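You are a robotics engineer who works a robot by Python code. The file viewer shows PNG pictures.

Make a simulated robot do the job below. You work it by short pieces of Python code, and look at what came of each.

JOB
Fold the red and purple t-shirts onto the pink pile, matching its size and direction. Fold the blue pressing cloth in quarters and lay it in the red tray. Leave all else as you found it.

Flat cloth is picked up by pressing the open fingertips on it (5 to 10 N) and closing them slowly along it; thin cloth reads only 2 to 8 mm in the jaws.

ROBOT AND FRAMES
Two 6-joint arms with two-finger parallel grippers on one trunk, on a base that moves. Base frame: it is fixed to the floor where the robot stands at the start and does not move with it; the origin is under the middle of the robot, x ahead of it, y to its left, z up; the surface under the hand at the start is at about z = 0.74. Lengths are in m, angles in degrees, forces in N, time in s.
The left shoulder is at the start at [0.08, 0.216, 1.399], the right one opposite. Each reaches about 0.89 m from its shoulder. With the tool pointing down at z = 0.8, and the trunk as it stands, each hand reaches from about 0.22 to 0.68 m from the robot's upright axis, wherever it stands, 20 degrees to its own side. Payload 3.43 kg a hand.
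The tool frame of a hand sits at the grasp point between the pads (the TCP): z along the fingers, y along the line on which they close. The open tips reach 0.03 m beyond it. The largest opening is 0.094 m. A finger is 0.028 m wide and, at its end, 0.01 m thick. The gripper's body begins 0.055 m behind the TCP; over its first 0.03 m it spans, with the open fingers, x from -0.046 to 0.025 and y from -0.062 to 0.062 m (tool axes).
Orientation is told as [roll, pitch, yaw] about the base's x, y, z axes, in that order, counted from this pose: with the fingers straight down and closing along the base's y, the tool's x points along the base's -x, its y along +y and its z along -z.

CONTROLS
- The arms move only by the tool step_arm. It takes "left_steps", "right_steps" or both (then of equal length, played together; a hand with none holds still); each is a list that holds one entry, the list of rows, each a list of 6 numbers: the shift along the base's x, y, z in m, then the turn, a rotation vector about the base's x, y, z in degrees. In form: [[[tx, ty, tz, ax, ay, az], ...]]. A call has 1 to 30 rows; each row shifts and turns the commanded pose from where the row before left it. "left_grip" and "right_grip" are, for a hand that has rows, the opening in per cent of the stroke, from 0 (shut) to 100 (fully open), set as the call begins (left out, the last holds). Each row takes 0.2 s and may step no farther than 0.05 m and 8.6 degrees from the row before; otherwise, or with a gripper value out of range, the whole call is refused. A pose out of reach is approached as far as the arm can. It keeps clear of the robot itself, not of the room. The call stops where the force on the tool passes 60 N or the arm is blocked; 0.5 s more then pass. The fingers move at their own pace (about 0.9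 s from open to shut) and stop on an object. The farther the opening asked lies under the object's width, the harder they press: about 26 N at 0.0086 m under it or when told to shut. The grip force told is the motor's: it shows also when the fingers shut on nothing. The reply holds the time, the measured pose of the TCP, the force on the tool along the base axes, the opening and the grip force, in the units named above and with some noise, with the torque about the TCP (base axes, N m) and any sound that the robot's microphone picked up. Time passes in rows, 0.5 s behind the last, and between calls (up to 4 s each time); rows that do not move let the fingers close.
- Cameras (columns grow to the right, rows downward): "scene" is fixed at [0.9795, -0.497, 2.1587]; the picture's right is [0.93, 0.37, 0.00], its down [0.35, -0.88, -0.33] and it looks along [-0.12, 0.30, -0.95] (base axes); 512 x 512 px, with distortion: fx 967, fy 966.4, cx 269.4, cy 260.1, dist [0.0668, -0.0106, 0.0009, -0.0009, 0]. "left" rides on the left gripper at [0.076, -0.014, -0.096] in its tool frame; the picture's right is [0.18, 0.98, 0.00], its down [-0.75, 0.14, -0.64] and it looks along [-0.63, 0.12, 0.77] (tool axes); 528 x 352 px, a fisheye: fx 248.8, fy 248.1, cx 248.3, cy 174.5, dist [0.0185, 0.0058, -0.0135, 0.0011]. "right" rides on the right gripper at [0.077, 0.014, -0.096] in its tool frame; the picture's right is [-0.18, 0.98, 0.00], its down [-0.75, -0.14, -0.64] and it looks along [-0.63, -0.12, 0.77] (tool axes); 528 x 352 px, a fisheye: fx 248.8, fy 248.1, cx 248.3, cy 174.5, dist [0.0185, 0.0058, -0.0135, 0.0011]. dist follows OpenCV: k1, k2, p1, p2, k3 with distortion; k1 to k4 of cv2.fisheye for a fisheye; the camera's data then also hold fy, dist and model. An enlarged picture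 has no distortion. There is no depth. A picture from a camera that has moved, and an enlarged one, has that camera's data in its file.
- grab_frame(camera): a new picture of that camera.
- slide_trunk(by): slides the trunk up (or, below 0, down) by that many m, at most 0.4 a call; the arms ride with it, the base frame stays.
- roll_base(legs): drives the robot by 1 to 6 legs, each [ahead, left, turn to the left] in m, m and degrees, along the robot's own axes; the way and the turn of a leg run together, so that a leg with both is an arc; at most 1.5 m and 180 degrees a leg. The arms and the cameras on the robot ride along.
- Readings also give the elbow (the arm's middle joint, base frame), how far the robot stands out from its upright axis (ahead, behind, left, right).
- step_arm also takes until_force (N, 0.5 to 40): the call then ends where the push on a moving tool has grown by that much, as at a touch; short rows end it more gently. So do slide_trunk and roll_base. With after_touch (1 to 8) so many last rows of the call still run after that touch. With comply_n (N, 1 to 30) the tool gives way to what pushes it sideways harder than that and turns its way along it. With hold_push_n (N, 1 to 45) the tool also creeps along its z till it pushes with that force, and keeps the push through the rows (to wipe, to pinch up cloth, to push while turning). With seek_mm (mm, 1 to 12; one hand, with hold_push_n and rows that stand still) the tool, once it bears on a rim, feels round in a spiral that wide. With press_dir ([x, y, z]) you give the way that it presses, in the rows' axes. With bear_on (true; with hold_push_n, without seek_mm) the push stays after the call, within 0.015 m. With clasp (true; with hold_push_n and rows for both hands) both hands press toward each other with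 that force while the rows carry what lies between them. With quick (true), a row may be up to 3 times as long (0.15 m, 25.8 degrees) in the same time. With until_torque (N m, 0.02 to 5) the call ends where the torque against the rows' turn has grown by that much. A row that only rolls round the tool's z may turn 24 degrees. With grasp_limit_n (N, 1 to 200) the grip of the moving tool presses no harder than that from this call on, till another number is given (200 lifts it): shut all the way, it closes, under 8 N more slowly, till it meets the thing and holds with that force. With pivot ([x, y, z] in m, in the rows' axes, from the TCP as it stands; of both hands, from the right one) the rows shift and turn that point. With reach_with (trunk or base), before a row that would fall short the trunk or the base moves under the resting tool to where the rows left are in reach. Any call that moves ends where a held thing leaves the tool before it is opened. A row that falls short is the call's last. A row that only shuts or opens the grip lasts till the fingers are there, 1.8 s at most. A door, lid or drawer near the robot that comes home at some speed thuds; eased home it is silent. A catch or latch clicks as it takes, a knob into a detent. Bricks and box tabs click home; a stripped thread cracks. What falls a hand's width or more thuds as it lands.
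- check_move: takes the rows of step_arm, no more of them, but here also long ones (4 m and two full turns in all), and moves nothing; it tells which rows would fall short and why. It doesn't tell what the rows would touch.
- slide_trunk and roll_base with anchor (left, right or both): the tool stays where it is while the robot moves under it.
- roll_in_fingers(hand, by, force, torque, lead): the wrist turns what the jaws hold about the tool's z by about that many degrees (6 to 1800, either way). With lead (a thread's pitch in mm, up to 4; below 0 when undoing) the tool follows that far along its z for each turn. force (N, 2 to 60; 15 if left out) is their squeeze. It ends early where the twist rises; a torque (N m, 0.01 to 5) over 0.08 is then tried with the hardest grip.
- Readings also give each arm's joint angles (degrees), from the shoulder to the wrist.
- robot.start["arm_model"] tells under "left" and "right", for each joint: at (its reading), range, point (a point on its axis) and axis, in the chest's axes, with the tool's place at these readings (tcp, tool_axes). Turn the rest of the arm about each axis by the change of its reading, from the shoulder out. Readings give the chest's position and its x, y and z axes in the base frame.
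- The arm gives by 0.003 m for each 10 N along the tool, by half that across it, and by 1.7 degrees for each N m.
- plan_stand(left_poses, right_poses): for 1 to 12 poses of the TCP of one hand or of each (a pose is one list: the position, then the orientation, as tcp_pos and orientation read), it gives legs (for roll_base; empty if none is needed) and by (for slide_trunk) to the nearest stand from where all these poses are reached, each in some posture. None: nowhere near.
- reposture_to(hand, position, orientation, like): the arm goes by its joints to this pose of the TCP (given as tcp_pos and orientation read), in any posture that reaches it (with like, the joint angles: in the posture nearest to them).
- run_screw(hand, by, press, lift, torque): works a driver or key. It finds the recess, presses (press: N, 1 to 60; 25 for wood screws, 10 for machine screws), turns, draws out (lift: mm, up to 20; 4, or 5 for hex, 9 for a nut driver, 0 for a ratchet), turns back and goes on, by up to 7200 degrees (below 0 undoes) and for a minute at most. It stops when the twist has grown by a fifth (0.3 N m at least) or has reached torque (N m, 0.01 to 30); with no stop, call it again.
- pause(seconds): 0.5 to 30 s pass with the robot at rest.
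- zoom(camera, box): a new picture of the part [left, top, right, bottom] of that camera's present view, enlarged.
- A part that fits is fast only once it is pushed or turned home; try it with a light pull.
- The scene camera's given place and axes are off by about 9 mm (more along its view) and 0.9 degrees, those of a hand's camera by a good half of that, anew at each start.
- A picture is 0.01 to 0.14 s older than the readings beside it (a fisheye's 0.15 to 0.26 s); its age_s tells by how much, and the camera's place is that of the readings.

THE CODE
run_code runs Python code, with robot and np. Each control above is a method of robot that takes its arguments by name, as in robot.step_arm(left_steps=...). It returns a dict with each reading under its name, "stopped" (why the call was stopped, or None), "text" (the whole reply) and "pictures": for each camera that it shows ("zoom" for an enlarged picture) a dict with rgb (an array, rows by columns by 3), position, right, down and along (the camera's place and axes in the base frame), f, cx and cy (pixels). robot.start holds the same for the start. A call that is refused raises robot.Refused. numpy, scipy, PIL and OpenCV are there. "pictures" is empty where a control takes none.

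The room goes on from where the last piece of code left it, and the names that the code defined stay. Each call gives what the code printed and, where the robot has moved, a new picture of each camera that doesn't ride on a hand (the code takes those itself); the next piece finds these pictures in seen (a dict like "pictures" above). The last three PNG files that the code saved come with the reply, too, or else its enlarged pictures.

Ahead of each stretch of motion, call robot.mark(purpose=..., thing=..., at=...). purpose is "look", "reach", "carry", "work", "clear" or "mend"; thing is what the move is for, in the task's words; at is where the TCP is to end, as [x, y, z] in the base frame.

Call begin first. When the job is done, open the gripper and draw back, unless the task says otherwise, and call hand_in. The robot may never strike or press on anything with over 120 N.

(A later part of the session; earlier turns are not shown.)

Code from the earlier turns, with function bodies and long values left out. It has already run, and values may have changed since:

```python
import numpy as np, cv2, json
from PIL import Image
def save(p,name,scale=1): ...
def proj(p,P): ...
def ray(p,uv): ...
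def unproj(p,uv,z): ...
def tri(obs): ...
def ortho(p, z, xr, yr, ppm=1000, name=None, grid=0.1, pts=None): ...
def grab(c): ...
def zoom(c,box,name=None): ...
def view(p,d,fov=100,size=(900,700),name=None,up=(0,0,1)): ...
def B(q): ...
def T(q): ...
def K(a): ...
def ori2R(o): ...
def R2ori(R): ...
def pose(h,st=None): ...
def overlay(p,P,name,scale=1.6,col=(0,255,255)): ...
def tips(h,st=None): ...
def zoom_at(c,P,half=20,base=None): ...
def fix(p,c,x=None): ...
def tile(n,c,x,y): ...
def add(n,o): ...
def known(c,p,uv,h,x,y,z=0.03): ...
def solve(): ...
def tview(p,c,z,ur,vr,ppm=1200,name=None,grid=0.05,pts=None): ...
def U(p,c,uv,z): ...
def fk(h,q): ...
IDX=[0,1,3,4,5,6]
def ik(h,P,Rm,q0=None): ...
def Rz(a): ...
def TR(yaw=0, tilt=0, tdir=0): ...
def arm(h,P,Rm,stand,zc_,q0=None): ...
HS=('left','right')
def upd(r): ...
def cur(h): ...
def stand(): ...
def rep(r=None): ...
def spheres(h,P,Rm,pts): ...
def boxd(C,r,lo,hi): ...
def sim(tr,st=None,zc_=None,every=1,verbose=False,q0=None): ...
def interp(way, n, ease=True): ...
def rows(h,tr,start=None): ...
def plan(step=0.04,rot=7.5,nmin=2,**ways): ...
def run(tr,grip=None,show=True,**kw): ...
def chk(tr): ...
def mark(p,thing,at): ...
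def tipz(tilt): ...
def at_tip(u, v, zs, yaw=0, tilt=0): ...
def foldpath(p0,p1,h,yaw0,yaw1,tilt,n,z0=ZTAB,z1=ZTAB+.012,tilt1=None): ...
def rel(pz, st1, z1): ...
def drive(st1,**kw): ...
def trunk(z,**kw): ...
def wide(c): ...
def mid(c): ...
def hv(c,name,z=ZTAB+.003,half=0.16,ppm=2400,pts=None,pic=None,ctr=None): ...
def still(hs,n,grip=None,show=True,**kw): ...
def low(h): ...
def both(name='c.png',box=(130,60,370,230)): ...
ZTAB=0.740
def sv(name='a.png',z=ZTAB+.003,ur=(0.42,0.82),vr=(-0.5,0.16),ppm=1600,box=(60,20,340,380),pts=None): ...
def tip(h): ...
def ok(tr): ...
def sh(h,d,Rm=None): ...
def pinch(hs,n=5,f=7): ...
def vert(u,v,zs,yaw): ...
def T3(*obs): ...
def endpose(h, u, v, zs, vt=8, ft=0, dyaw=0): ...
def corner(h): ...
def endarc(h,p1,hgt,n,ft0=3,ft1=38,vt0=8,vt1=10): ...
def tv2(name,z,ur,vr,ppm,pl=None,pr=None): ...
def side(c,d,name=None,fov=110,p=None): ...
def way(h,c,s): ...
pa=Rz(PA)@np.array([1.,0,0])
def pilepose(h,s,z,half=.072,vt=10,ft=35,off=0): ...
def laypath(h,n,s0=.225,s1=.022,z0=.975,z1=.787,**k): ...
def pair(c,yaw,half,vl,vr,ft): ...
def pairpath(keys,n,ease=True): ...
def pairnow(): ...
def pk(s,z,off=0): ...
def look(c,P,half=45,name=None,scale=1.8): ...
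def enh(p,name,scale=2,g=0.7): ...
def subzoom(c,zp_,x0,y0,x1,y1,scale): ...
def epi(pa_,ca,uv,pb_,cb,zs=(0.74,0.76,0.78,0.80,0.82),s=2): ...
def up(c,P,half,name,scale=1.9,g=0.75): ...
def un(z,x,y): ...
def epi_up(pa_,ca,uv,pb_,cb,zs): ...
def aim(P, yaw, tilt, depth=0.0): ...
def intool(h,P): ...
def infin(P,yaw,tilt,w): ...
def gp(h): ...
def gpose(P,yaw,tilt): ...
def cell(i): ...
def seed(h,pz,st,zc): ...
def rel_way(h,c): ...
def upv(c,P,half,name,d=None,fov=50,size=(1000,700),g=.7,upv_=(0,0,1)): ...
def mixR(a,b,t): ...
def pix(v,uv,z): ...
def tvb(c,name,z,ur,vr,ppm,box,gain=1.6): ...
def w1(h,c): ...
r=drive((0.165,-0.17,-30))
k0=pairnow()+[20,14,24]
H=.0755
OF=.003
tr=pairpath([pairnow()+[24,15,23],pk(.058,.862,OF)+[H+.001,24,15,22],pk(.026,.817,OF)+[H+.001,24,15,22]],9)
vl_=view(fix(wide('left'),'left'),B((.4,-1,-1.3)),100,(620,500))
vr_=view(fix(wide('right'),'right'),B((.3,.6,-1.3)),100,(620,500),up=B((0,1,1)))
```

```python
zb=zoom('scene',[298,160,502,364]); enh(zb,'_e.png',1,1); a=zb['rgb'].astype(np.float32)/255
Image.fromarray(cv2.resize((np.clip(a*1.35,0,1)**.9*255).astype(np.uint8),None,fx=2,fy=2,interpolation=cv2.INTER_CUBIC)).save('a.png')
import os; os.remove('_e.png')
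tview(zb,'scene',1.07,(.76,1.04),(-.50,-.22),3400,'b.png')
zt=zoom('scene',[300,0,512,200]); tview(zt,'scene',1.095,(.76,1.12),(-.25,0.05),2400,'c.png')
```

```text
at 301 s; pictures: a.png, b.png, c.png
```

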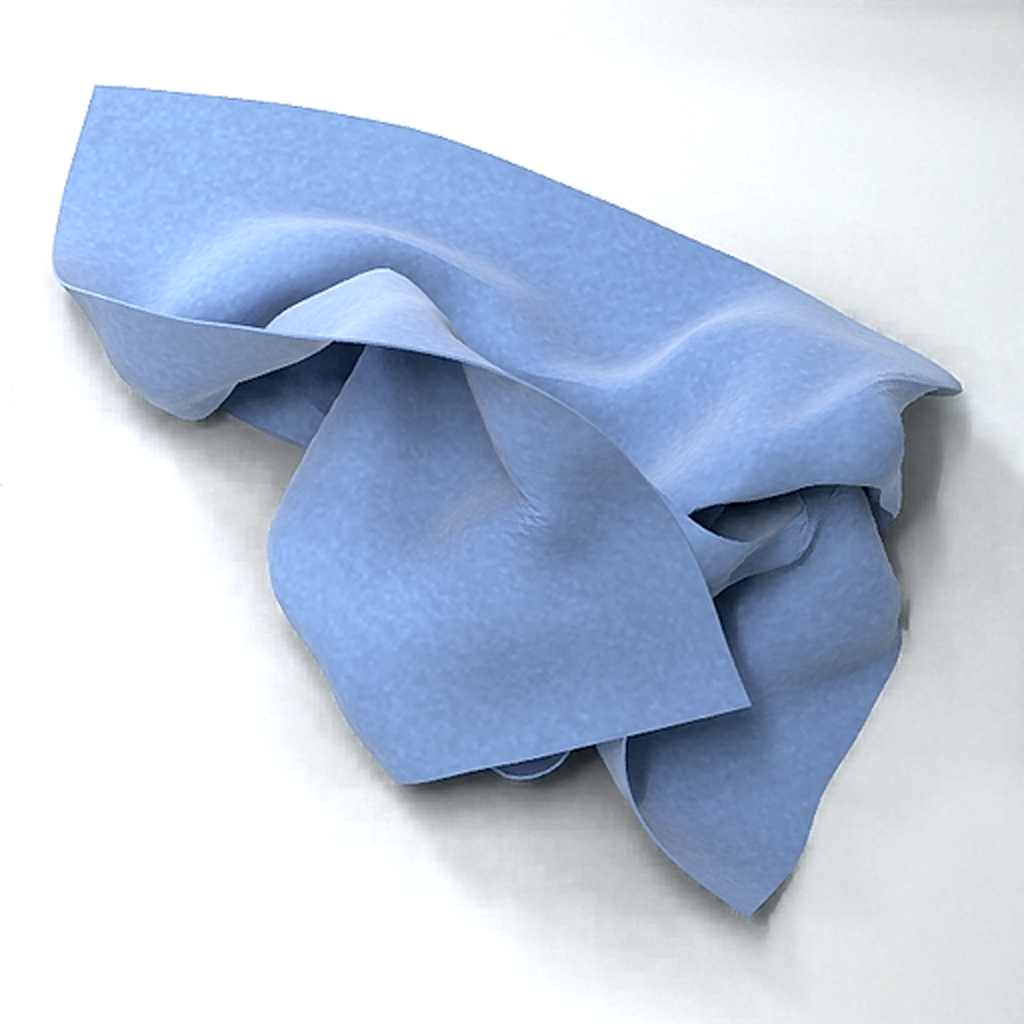

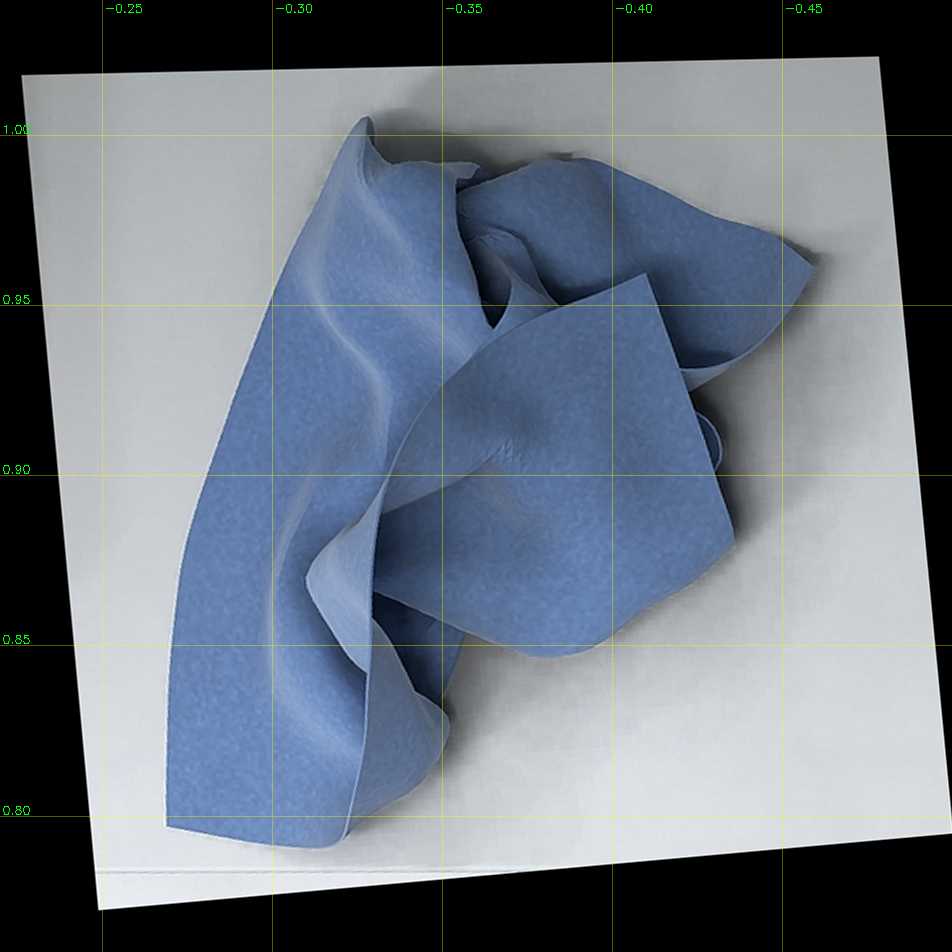

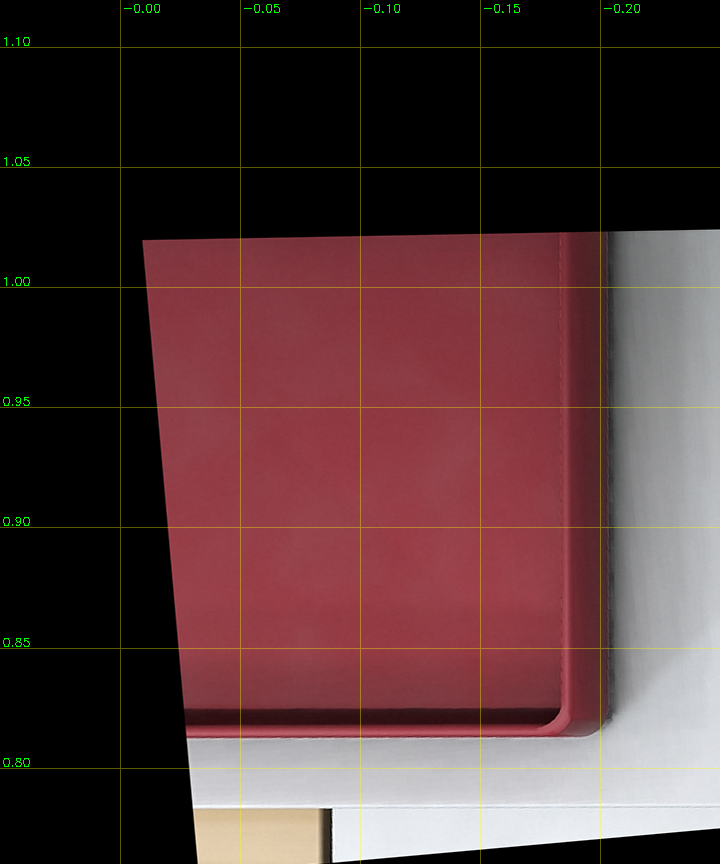

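```python
ZS=1.068
def tst(h,pz,st,zc):
    best=None
    for q0 in (np.array([10,10,0,90,0,-90,-80. if h=='left' else -80]),np.array([0,30,0,60,0,-90,0.]),np.array([0,30,0,60,0,-90,80.])):
        q,e,pts=arm(h,pz[0],pz[1],st,zc,q0)
        if best is None or e<best[1]-1e-4: best=(q,e)
    return best[0][IDX].round(0).astype(int).tolist(),round(best[1],3)
for st in [(0.17,-0.16,0),(0.165,-0.17,-15),(0.165,-0.17,-30)]:
    print(st)
    for vt,ft in [(15,2),(25,2),(35,2)]:
        print(' end',vt,ft,tst('left',endpose('left',.808,-.274,ZS,vt,ft),st,1.50))
    for y,t in [(0,25),(-10,25)]:
        print(' tip',y,t,tst('left',at_tip(.81,-.28,ZS,y,t),st,1.50))
print('middle pinch')
for st in [(0.165,-0.17,-30),(0.17,-0.16,0),(0.17,-0.16,-15)]:
  for c in [(.62,-.2),(.62,-.33)]:
    for yaw in (-45,-65):
        ps=pair((c[0],c[1],ZTAB),yaw,.06,8,20,0); tr={h:[ps[h]] for h in HS}
        print(st,c,yaw,sim(tr,st,1.31,q0={h:seed(h,ps[h],st,1.31) for h in HS}))
```

```text
(0.17, -0.16, 0)
 end 15 2 ([-27, 49, 49, 12, -89, -62], np.float64(0.0))
 end 25 2 ([-24, 45, 55, 22, -87, -65], np.float64(0.0))
 end 35 2 ([-20, 42, 57, 32, -84, -69], np.float64(0.0))
 tip 0 25 ([-35, 40, 63, -14, -83, 35], np.float64(0.0))
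 tip -10 25 ([-34, 39, 66, -10, -82, 23], np.float64(0.0))
(0.165, -0.17, -15)
 end 15 2 ([-11, 37, 72, 13, -100, -61], np.float64(0.0))
 end 25 2 ([-7, 33, 76, 22, -97, -63], np.float64(0.0))
 end 35 2 ([-3, 31, 77, 32, -93, -66], np.float64(0.0))
 tip 0 25 ([-20, 29, 82, -14, -91, 32], np.float64(0.0))
 tip -10 25 ([-19, 28, 84, -10, -89, 22], np.float64(0.0))
(0.165, -0.17, -30)
 end 15 2 ([6, 27, 88, 13, -107, -61], np.float64(0.0))
 end 25 2 ([10, 24, 91, 23, -103, -63], np.float64(0.0))
 end 35 2 ([15, 22, 91, 33, -99, -66], np.float64(0.0))
 tip 0 25 ([-4, 20, 97, -14, -96, 30], np.float64(0.0))
 tip -10 25 ([-2, 19, 99, -9, -95, 20], np.float64(0.0))
middle pinch
(0.165, -0.17, -30) (0.62, -0.2) -45 {'err': 0.0, 'shelf': 0.075, 'table': 0.075, 'arms': 0.023, 'lim': 10.25}
(0.165, -0.17, -30) (0.62, -0.2) -65 {'err': 0.0, 'shelf': 0.062, 'table': 0.075, 'arms': 0.023, 'lim': 8.728}
(0.165, -0.17, -30) (0.62, -0.33) -45 {'err': 0.0, 'shelf': 0.075, 'table': 0.075, 'arms': 0.023, 'lim': 14.615}
(0.165, -0.17, -30) (0.62, -0.33) -65 {'err': 0.0, 'shelf': 0.062, 'table': 0.075, 'arms': 0.023, 'lim': 13.59}
(0.17, -0.16, 0) (0.62, -0.2) -45 {'err': 0.0, 'shelf': 0.075, 'table': 0.075, 'arms': 0.023, 'lim': 16.437}
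(0.17, -0.16, 0) (0.62, -0.2) -65 {'err': 0.0, 'shelf': 0.062, 'table': 0.075, 'arms': 0.023, 'lim': 16.379}
(0.17, -0.16, 0) (0.62, -0.33) -45 {'err': 0.0, 'shelf': 0.075, 'table': 0.075, 'arms': 0.023, 'lim': 25.854}
(0.17, -0.16, 0) (0.62, -0.33) -65 {'err': 0.0, 'shelf': 0.062, 'table': 0.075, 'arms': 0.023, 'lim': 28.325}
(0.17, -0.16, -15) (0.62, -0.2) -45 {'err': 0.0, 'shelf': 0.075, 'table': 0.075, 'arms': 0.023, 'lim': 12.629}
(0.17, -0.16, -15) (0.62, -0.2) -65 {'err': 0.0, 'shelf': 0.062, 'table': 0.075, 'arms': 0.023, 'lim': 11.658}
(0.17, -0.16, -15) (0.62, -0.33) -45 {'err': 0.0, 'shelf': 0.075, 'table': 0.075, 'arms': 0.023, 'lim': 19.09}
(0.17, -0.16, -15) (0.62, -0.33) -65 {'err': 0.0, 'shelf': 0.062, 'table': 0.075, 'arms': 0.023, 'lim': 19.171}
at 301 s; pictures: none, as the robot has not moved
```

```python
ST2=(0.165,-0.165,-8)
hL=endpose('left',.765,-.262,1.15,25,14); hR=at_tip(.58,-.47,1.06,70,50)
tr=plan(step=.035,left=[rel(hL,ST2,1.50)],right=[rel(hR,ST2,1.50)])
sim(tr,every=3,verbose=True)
for hd in (-30,-20,-8):
    st=(.165,-.168,hd); 
    def back(pz): 
        Rr=Rz(hd-ST2[2]); c=np.array([st[0],st[1],0]); return Rr@(pz[0]-np.array([ST2[0],ST2[1],0]))+c,Rr@pz[1]
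    print(hd,sim({'left':[back(hL)],'right':[back(hR)]},st,1.5))
if ok(tr):
    mark('reach','blue pressing cloth',endpose('left',.808,-.274,ZS,20,2)[0])
    r=run(tr,grip={'left':34,'right':60},show=False)
    if not r['stopped']: r=trunk(1.50)
    if not r['stopped']: drive(ST2)
    zl=zoom('left',[60,0,460,260]); save(zl,'a.png',1.8)
    tvb('left','b.png',ZS+.001,(.74,.92),(-.40,-.20),4000,(200,40,440,240),1.2)
```

```text
0 l q[-50  18  90 -19 -83  -7] e0.000 sh0.234 tb0.223 r q[  19   22   84   29 -107 -140] e0.000 sh0.274 tb0.219 arms 0.067
3 l q[-39  18  98  -7 -87 -28] e0.000 sh0.164 tb0.271 r q[  22   18   90   37 -113 -122] e0.000 sh0.286 tb0.226 arms 0.110
6 l q[-26  23 101   8 -96 -48] e0.000 sh0.089 tb0.280 r q[  27   12   98   48 -115 -100] e0.004 sh0.308 tb0.218 arms 0.155
9 l q[ -18   29   97   17 -103  -60] e0.000 sh0.043 tb0.301 r q[  30    6  104   55 -115  -85] e0.006 sh0.327 tb0.215 arms 0.217
-30 {'err': 0.006, 'shelf': 0.112, 'table': 0.325, 'arms': 0.217, 'lim': 0.0}
-20 {'err': 0.006, 'shelf': 0.098, 'table': 0.325, 'arms': 0.217, 'lim': 0.0}
-8 {'err': 0.006, 'shelf': 0.097, 'table': 0.33, 'arms': 0.217, 'lim': 0.0}
10 rows 0.03 7.4 {'err': 0.006, 'shelf': 0.043, 'table': 0.215, 'arms': 0.067, 'lim': 0.0} right hand would fall short: row 7, 9 (row 7: joint 5 at its end (1 is at the shoulder); short by 0.009 m and 4.0 degrees; the last pose is in reach with the trunk moved by 0.05 m; with reach_with the robot looks for a place from which the rows are in reach)
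at 301 s; pictures: scene
```

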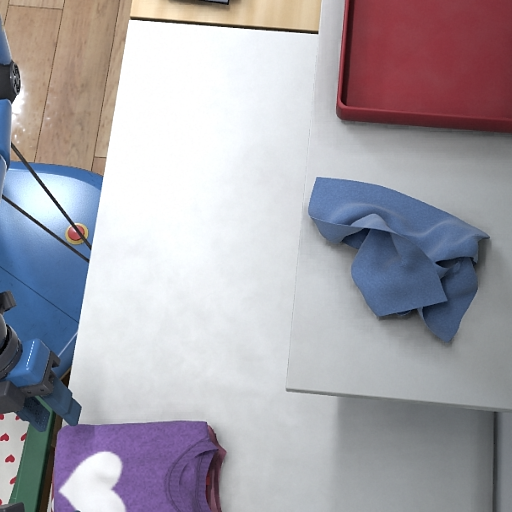

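```python
hR=at_tip(.60,-.47,1.03,55,50)
tr=plan(step=.035,left=[rel(hL,ST2,1.50)],right=[rel(hR,ST2,1.50)])
if ok(tr):
    mark('reach','blue pressing cloth',endpose('left',.808,-.274,ZS,20,2)[0])
    r=run(tr,grip={'left':34,'right':60},show=False)
    if not r['stopped']: r=trunk(1.50)
    if not r['stopped']: drive(ST2)
    zl=zoom('left',[60,0,460,260]); save(zl,'a.png',1.8)
    tvb('left','b.png',ZS+.001,(.74,.92),(-.40,-.20),4000,(200,40,440,240),1.2)
```

```text
12 rows 0.025 7.4 {'err': 0.0, 'shelf': 0.043, 'table': 0.185, 'arms': 0.063, 'lim': 7.432} every row is in reach
left [ 0.6777 -0.4833  1.1822] dir [ 0.04 -0.47 -0.88] y [ 0.9  -0.37  0.24] w 0.0319 gf 0.1 F [ 0.9 -1.8  0. ]
right [ 0.4419 -0.6248  1.0591] dir [ 0.64  0.42 -0.64] y [-0.55  0.84 -0.  ] w 0.0569 gf 0.0 F [1.  0.7 0.4]
stand [  0.165  -0.171 -30.1  ] 1.5 t 306.3
left [ 0.7569 -0.2647  1.1826] dir [ 0.22 -0.42 -0.88] y [ 0.97 -0.01  0.24] w 0.0319 gf 0.2 F [ 0.1 -0.3 -0.8]
right [ 0.5911 -0.4842  1.0598] dir [ 0.44  0.63 -0.64] y [-0.82  0.57 -0.  ] w 0.0569 gf 0.0 F [-0.5  0.8  1.1]
stand [ 0.165 -0.166 -8.   ] 1.5 t 308.0
at 308 s; pictures: scene, a.png, b.png
```

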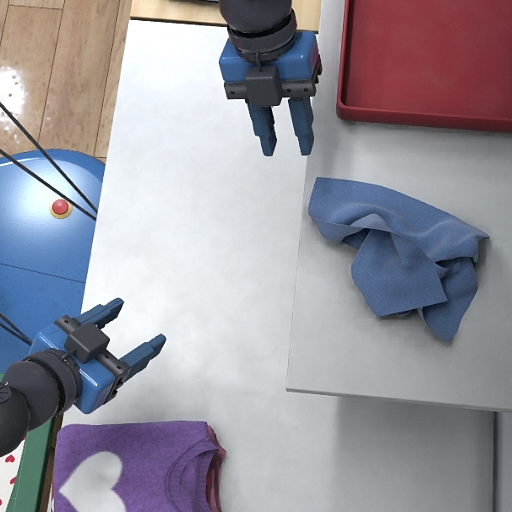

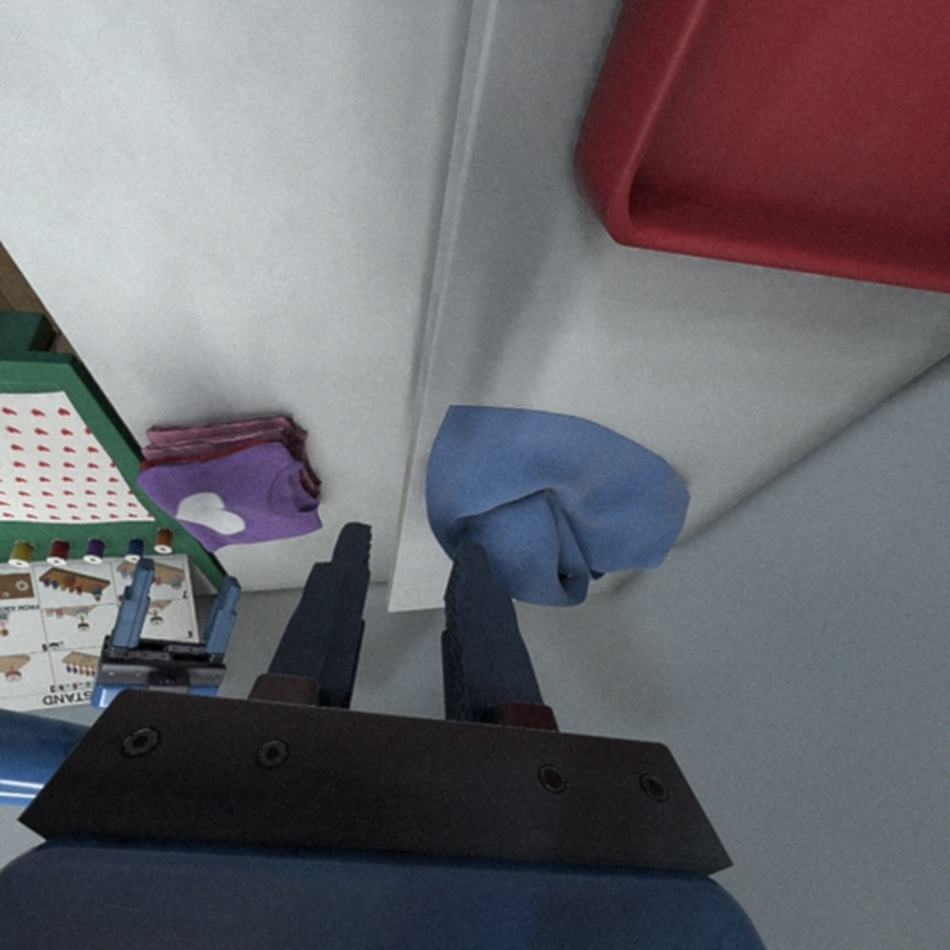

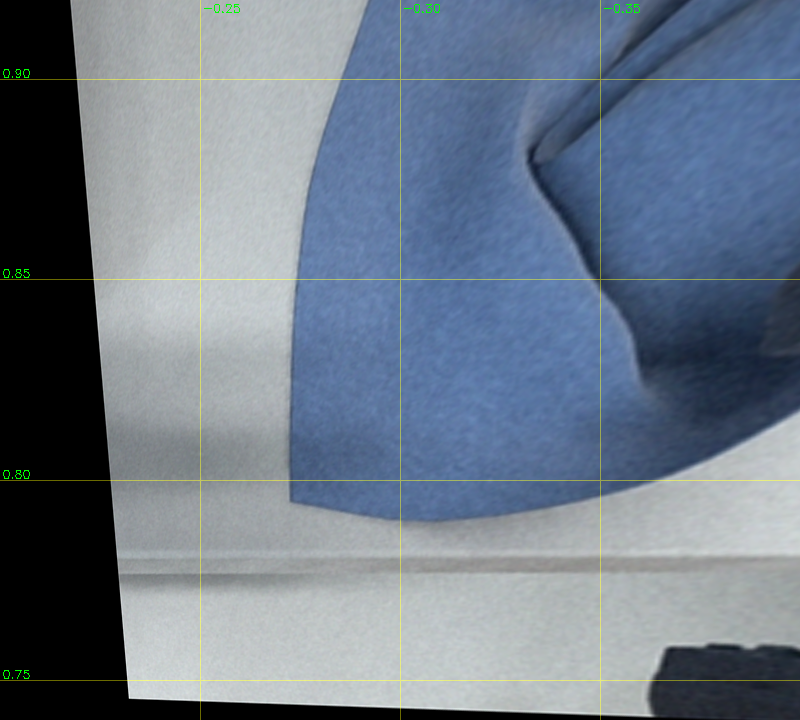

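```python
gL=endpose('left',.8065,-.277,ZS+.007,13,3)
tr=plan(step=.025,left=[endpose('left',.80,-.272,ZS+.035,16,6),gL])
c=robot.check_move(left_steps=[rows('left',tr['left'])]); print(c['text'],sim(tr))
if 'short' not in c['text']:
    run(tr,show=False); save(zoom('left',[150,70,350,230]),'a.png',1.5)
    pinch(['left'],6); save(zoom('left',[150,70,350,230]),'b.png',1.5)
```

```text
every row is in reach {'err': 0.0, 'shelf': 0.011, 'table': 0.3, 'arms': 0.217, 'lim': 12.638}
low [np.float64(1.0702)] [6.7]
left [ 0.8037 -0.2828  1.1031] dir [ 0.06 -0.23 -0.97] y [ 1.   -0.    0.06] w 0.0017 gf 26.3 F [-1.1  0.8  7.2]
right [ 0.5896 -0.4832  1.0608] dir [ 0.44  0.62 -0.64] y [-0.82  0.57 -0.01] w 0.0569 gf 0.1 F [-0.3  1.2  0.6]
stand [ 0.163 -0.164 -8.1  ] 1.5 t 312.6
at 313 s; pictures: scene, a.png, b.png
```

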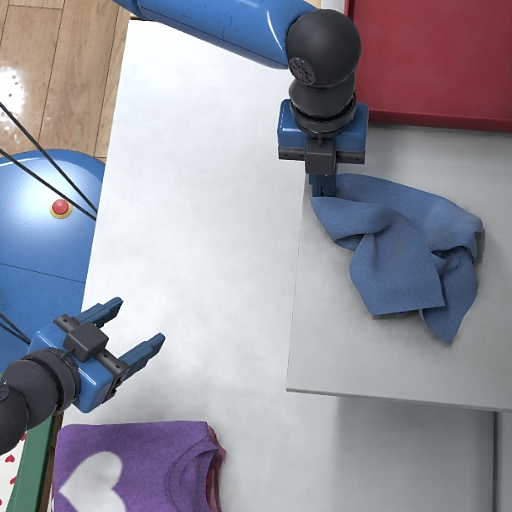

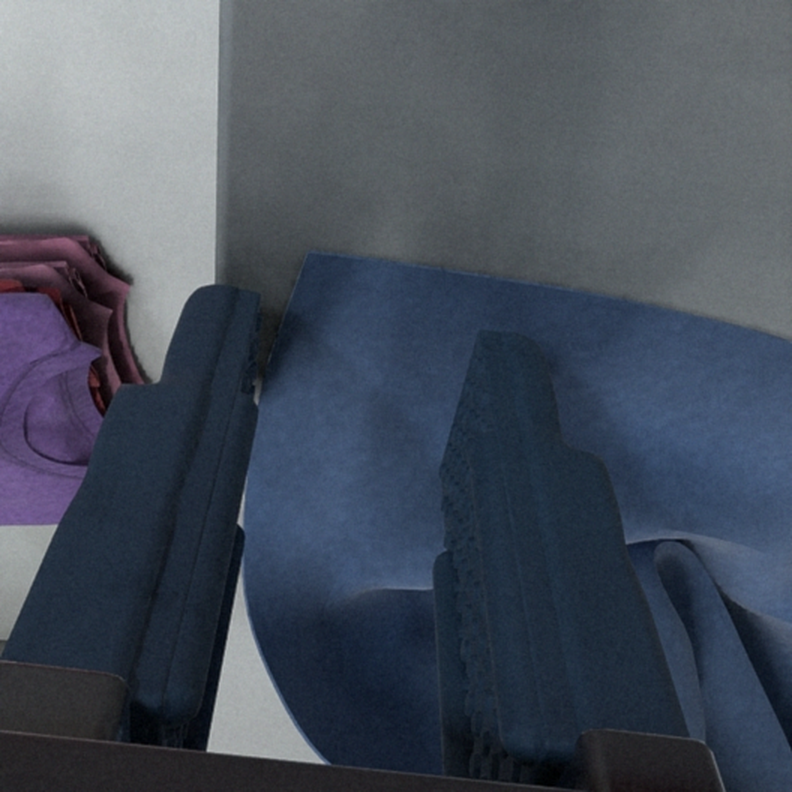

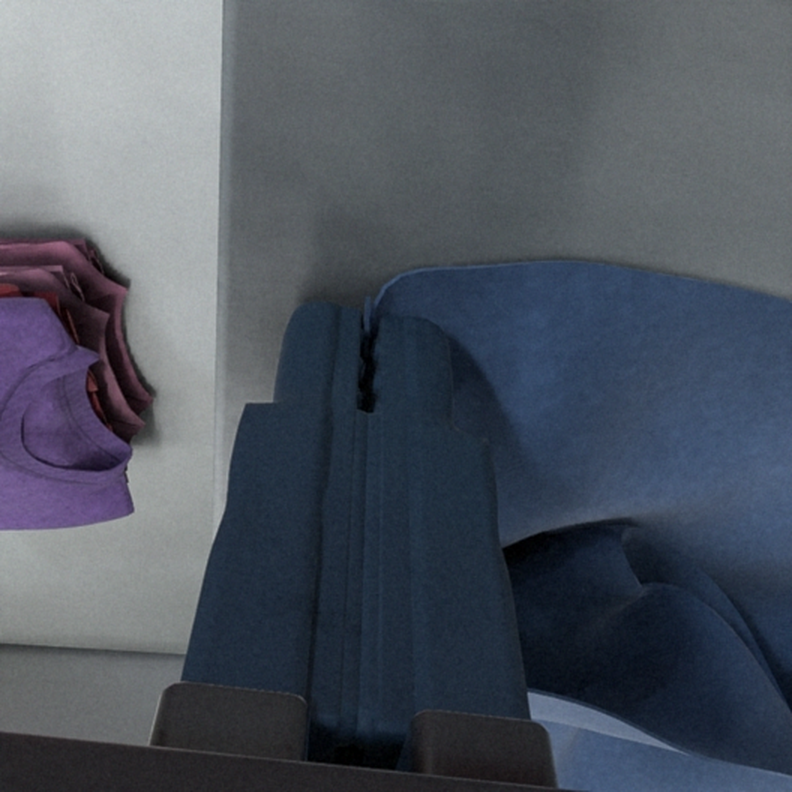

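```python
tr=plan(step=.035,left=[endpose('left',.795,-.275,1.12,18,12),endpose('left',.74,-.26,1.21,26,32),endpose('left',.67,-.21,1.24,32,42),endpose('left',.64,-.15,1.215,36,42)])
sim(tr,every=2,verbose=True)
if ok(tr):
    mark('carry','blue pressing cloth',tr['left'][-1][0]); run(tr)
    zs_=zoom('scene',[110,0,330,260]); save(zs_,'a.png',1.8)
    vr_=upv('right',(.64,-.17,1.0),150,'b.png',fov=80,size=(800,900),g=.8)
    save(wide('left'),'c.png',1.5)
```

```text
0 l q[-20  40  69  10 -97 -61] e0.000 sh0.025 tb0.422 r q[  30    2  105   52 -102  -79] e0.000 sh0.129 tb0.301 arms 0.217
2 l q[-20  35  85  10 -99 -61] e0.000 sh0.065 tb0.430 r q[  30    2  105   52 -102  -79] e0.000 sh0.129 tb0.301 arms 0.224
4 l q[ -21   28  104    9 -101  -62] e0.000 sh0.116 tb0.405 r q[  30    2  105   52 -102  -79] e0.000 sh0.129 tb0.301 arms 0.231
6 l q[-22  20 121   8 -99 -64] e0.000 sh0.161 tb0.383 r q[  30    2  105   52 -102  -79] e0.000 sh0.129 tb0.301 arms 0.237
8 l q[-20  11 136  11 -98 -67] e0.000 sh0.203 tb0.370 r q[  30    2  105   52 -102  -79] e0.000 sh0.129 tb0.301 arms 0.255
10 l q[-14   3 143  18 -96 -71] e0.000 sh0.218 tb0.370 r q[  30    2  105   52 -102  -79] e0.000 sh0.129 tb0.301 arms 0.277
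12 l q[ -6  -3 145  26 -93 -77] e0.000 sh0.214 tb0.379 r q[  30    2  105   52 -102  -79] e0.000 sh0.129 tb0.301 arms 0.295
13 rows 0.034 6.1 {'err': 0.0, 'shelf': 0.025, 'table': 0.301, 'arms': 0.217, 'lim': 2.17} every row is in reach
left [ 0.6188 -0.1427  1.235 ] dir [ 0.54 -0.59 -0.6 ] y [0.75 0.   0.66] w 0.0017 gf 25.7 F [ 1.   1.4 -0.6]
right [ 0.5905 -0.4833  1.0604] dir [ 0.44  0.62 -0.64] y [-0.82  0.58 -0.  ] w 0.0569 gf 0.1 F [-0.3 -0.9  1.2]
stand [ 0.164 -0.164 -8.1  ] 1.5 t 315.7
at 319 s; pictures: scene, a.png, b.png, c.png
```

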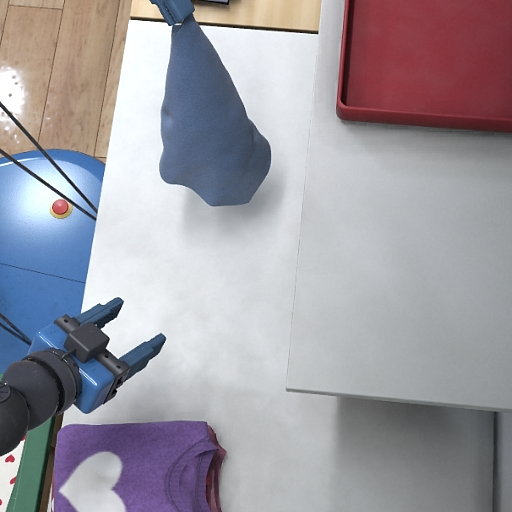

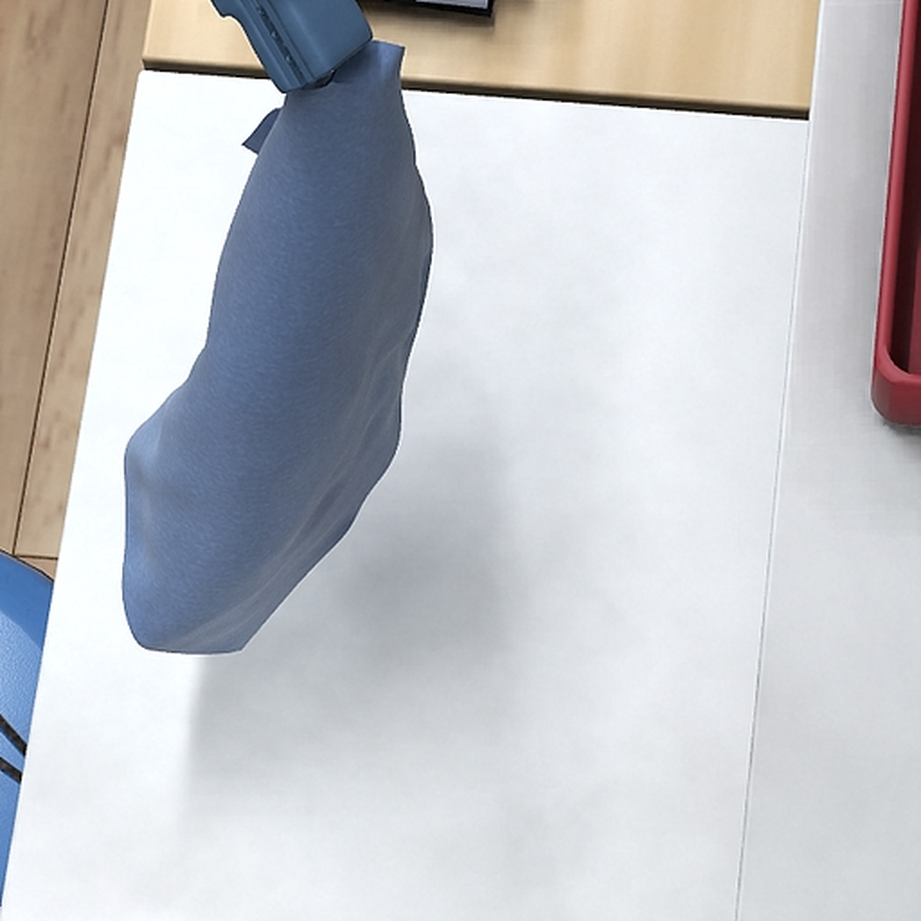

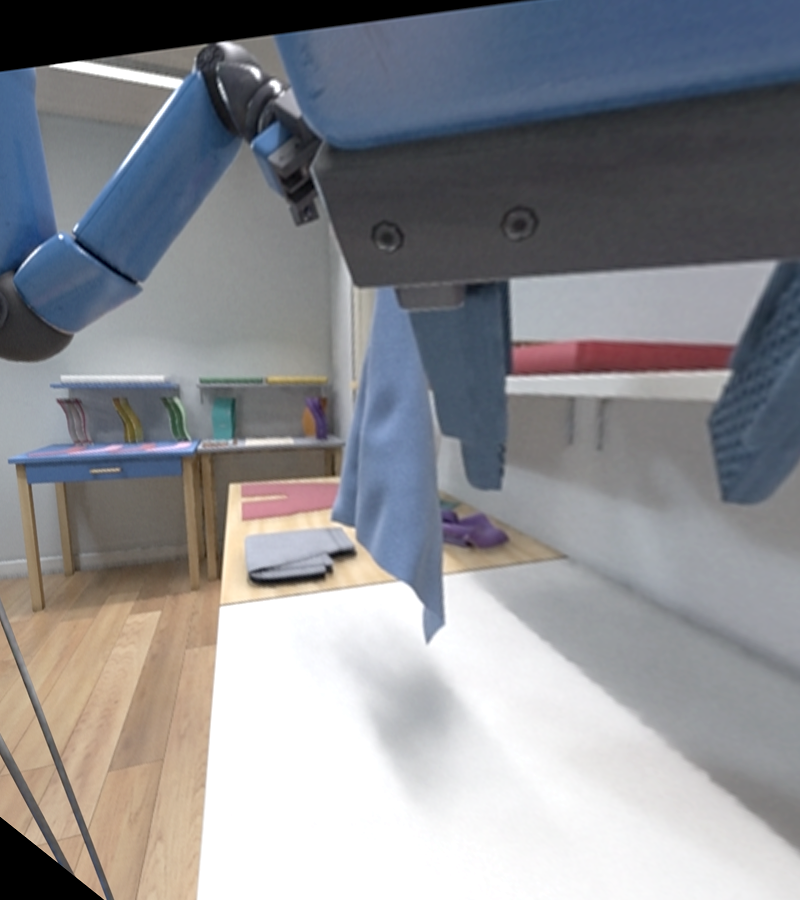

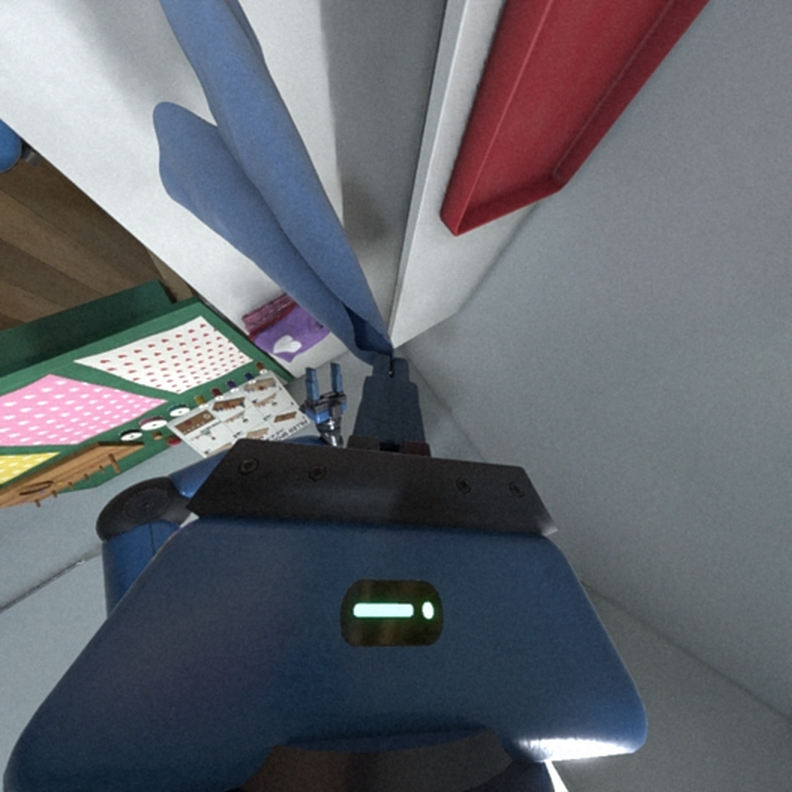

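```python
upd(robot.pause(seconds=3))
zs_=zoom('scene',[110,0,330,260]); save(zs_,'a.png',1.8)
vr_=upv('right',(.63,-.15,1.0),90,'b.png',fov=45,size=(700,1000),g=.8)
vl_=upv('left',(.63,-.15,1.0),170,'c.png',fov=80,size=(900,900),g=.8,upv_=(0,-1,0))
```

```text
at 326 s; pictures: scene, a.png, b.png, c.png
```

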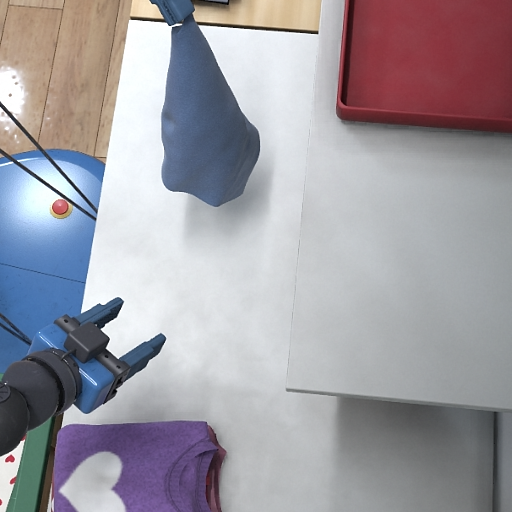

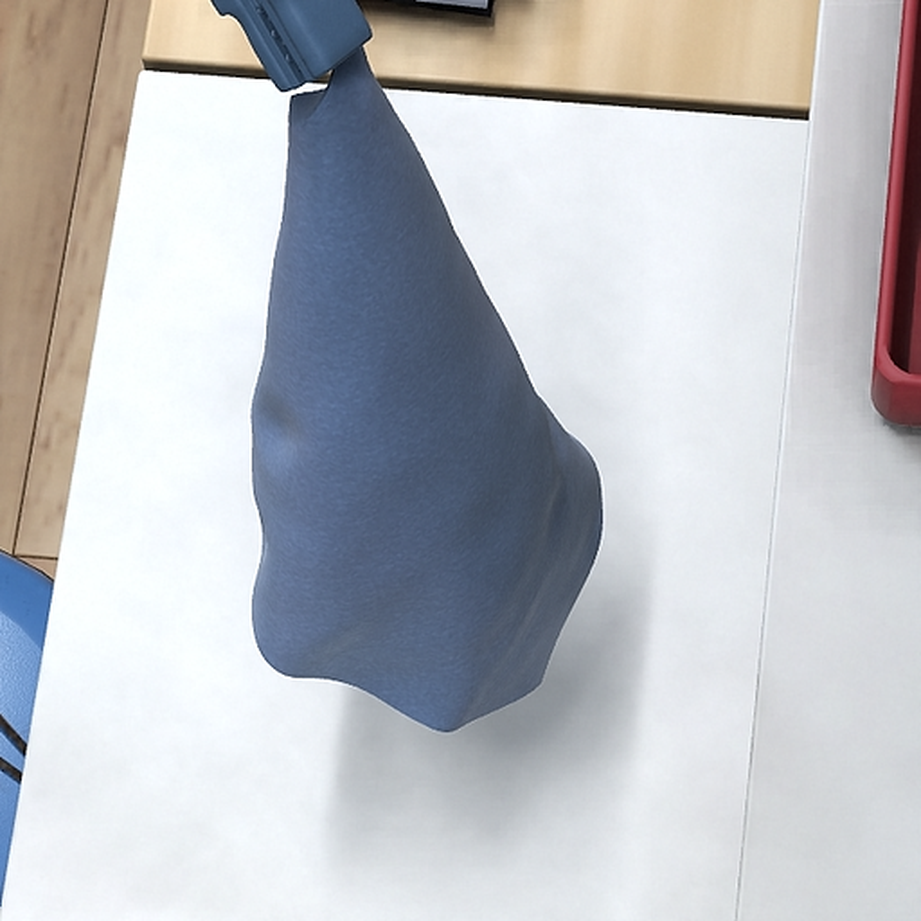

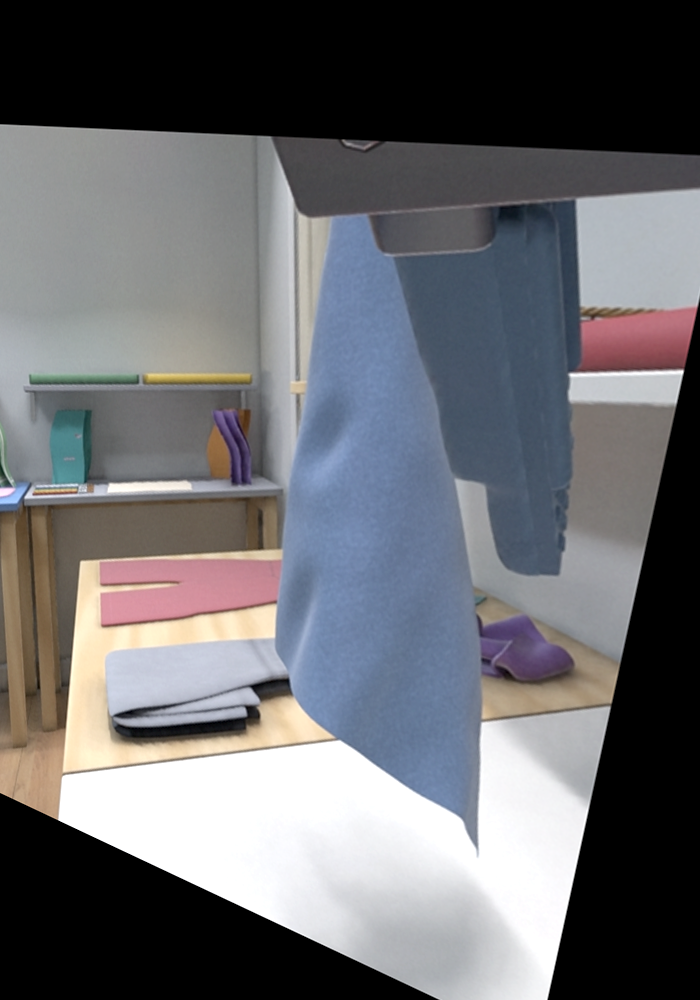

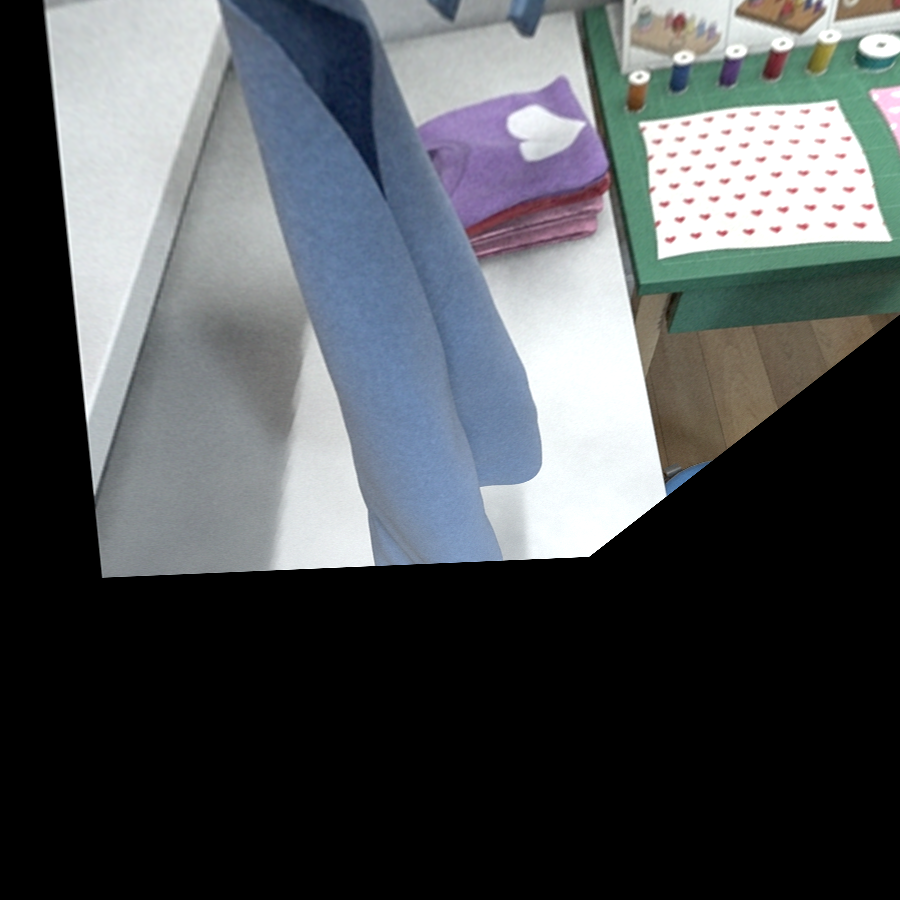

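```python
X,e=tri([(vr_,(478,857)),(fix(zs_,'scene'),(540/1.8,685/1.8))]); print('D',T(X).round(3),np.round(e,4),np.linalg.norm(T(X)-corner('left')),corner('left'))
for A_,dy,vt,ft in [((.66,-.08,1.14),-45,-30,0),((.66,-.08,1.14),-45,-30,8),((.67,-.06,1.13),-45,-32,0),((.67,-.06,1.13),-55,-32,0),((.68,-.10,1.12),-55,-32,0)]:
    g=endpose('left',*A_,vt,ft,dy); tr=plan(step=.02,rot=5,left=[g])
    print(A_,dy,vt,ft,len(tr['left']),sim(tr,every=3)); 
sim(tr,every=3,verbose=True)
```

```text
D [ 0.689 -0.192  0.81 ] [0.0007 0.0007] 0.40504359175074345 [ 0.6401866  -0.14952007  1.21009456]
(0.66, -0.08, 1.14) -45 -30 0 19 {'err': 0.02, 'shelf': 0.112, 'table': 0.3, 'arms': 0.272, 'lim': 0.0}
(0.66, -0.08, 1.14) -45 -30 8 19 {'err': 0.001, 'shelf': 0.114, 'table': 0.3, 'arms': 0.262, 'lim': 0.0}
(0.67, -0.06, 1.13) -45 -32 0 19 {'err': 0.01, 'shelf': 0.097, 'table': 0.3, 'arms': 0.282, 'lim': 0.0}
(0.67, -0.06, 1.13) -55 -32 0 20 {'err': 0.002, 'shelf': 0.105, 'table': 0.3, 'arms': 0.287, 'lim': 0.0}
(0.68, -0.1, 1.12) -55 -32 0 20 {'err': 0.0, 'shelf': 0.091, 'table': 0.3, 'arms': 0.27, 'lim': 0.666}
0 l q[ -7  -3 144  25 -94 -78] e0.000 sh0.206 tb0.378 r q[  30    2  105   51 -102  -79] e0.000 sh0.128 tb0.300 arms 0.296
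3 l q[  -9    0  142   19 -101  -83] e0.000 sh0.192 tb0.373 r q[  30    2  105   51 -102  -79] e0.000 sh0.128 tb0.300 arms 0.302
6 l q[ -13    3  139   10 -107  -91] e0.000 sh0.172 tb0.369 r q[  30    2  105   51 -102  -79] e0.000 sh0.128 tb0.300 arms 0.313
9 l q[ -17    6  135   -1 -112 -101] e0.000 sh0.149 tb0.368 r q[  30    2  105   51 -102  -79] e0.000 sh0.128 tb0.300 arms 0.309
12 l q[ -21    7  130  -13 -114 -111] e0.000 sh0.126 tb0.369 r q[  30    2  105   51 -102  -79] e0.000 sh0.128 tb0.300 arms 0.295
15 l q[ -25    8  125  -24 -114 -119] e0.000 sh0.107 tb0.370 r q[  30    2  105   51 -102  -79] e0.000 sh0.128 tb0.300 arms 0.281
18 l q[ -28    9  120  -31 -113 -125] e0.000 sh0.094 tb0.370 r q[  30    2  105   51 -102  -79] e0.000 sh0.128 tb0.300 arms 0.272
19 l q[ -28    9  119  -33 -113 -126] e0.000 sh0.091 tb0.370 r q[  30    2  105   51 -102  -79] e0.000 sh0.128 tb0.300 arms 0.270
at 326 s; pictures: none, as the robot has not moved
```

```python
g=endpose('left',.67,-.08,1.125,-31,10,-45); tr=plan(step=.02,rot=6.5,left=[g])
if ok(tr):
    mark('work','blue pressing cloth',g[0]); run(tr)
    zs_=zoom('scene',[110,0,330,260]); save(zs_,'a.png',1.8)
    vr_=upv('right',(.63,-.12,.93),100,'b.png',fov=50,size=(800,1000),g=.8)
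    save(wide('left'),'c.png',1.5)
```

```text
15 rows 0.009 6.2 {'err': 0.0, 'shelf': 0.098, 'table': 0.3, 'arms': 0.261, 'lim': 2.648} every row is in reach
left [ 0.6488 -0.0985  1.1409] dir [ 0.51  0.36 -0.78] y [ 0.7  -0.71  0.12] w 0.0017 gf 25.5 F [-0.5 -0.2  0.2]
right [ 0.5909 -0.4835  1.0601] dir [ 0.44  0.62 -0.64] y [-0.82  0.58 -0.  ] w 0.0569 gf 0.1 F [-0.3 -0.9  1. ]
stand [ 0.165 -0.165 -8.1  ] 1.5 t 329.2
at 331 s; pictures: scene, a.png, b.png, c.png
```

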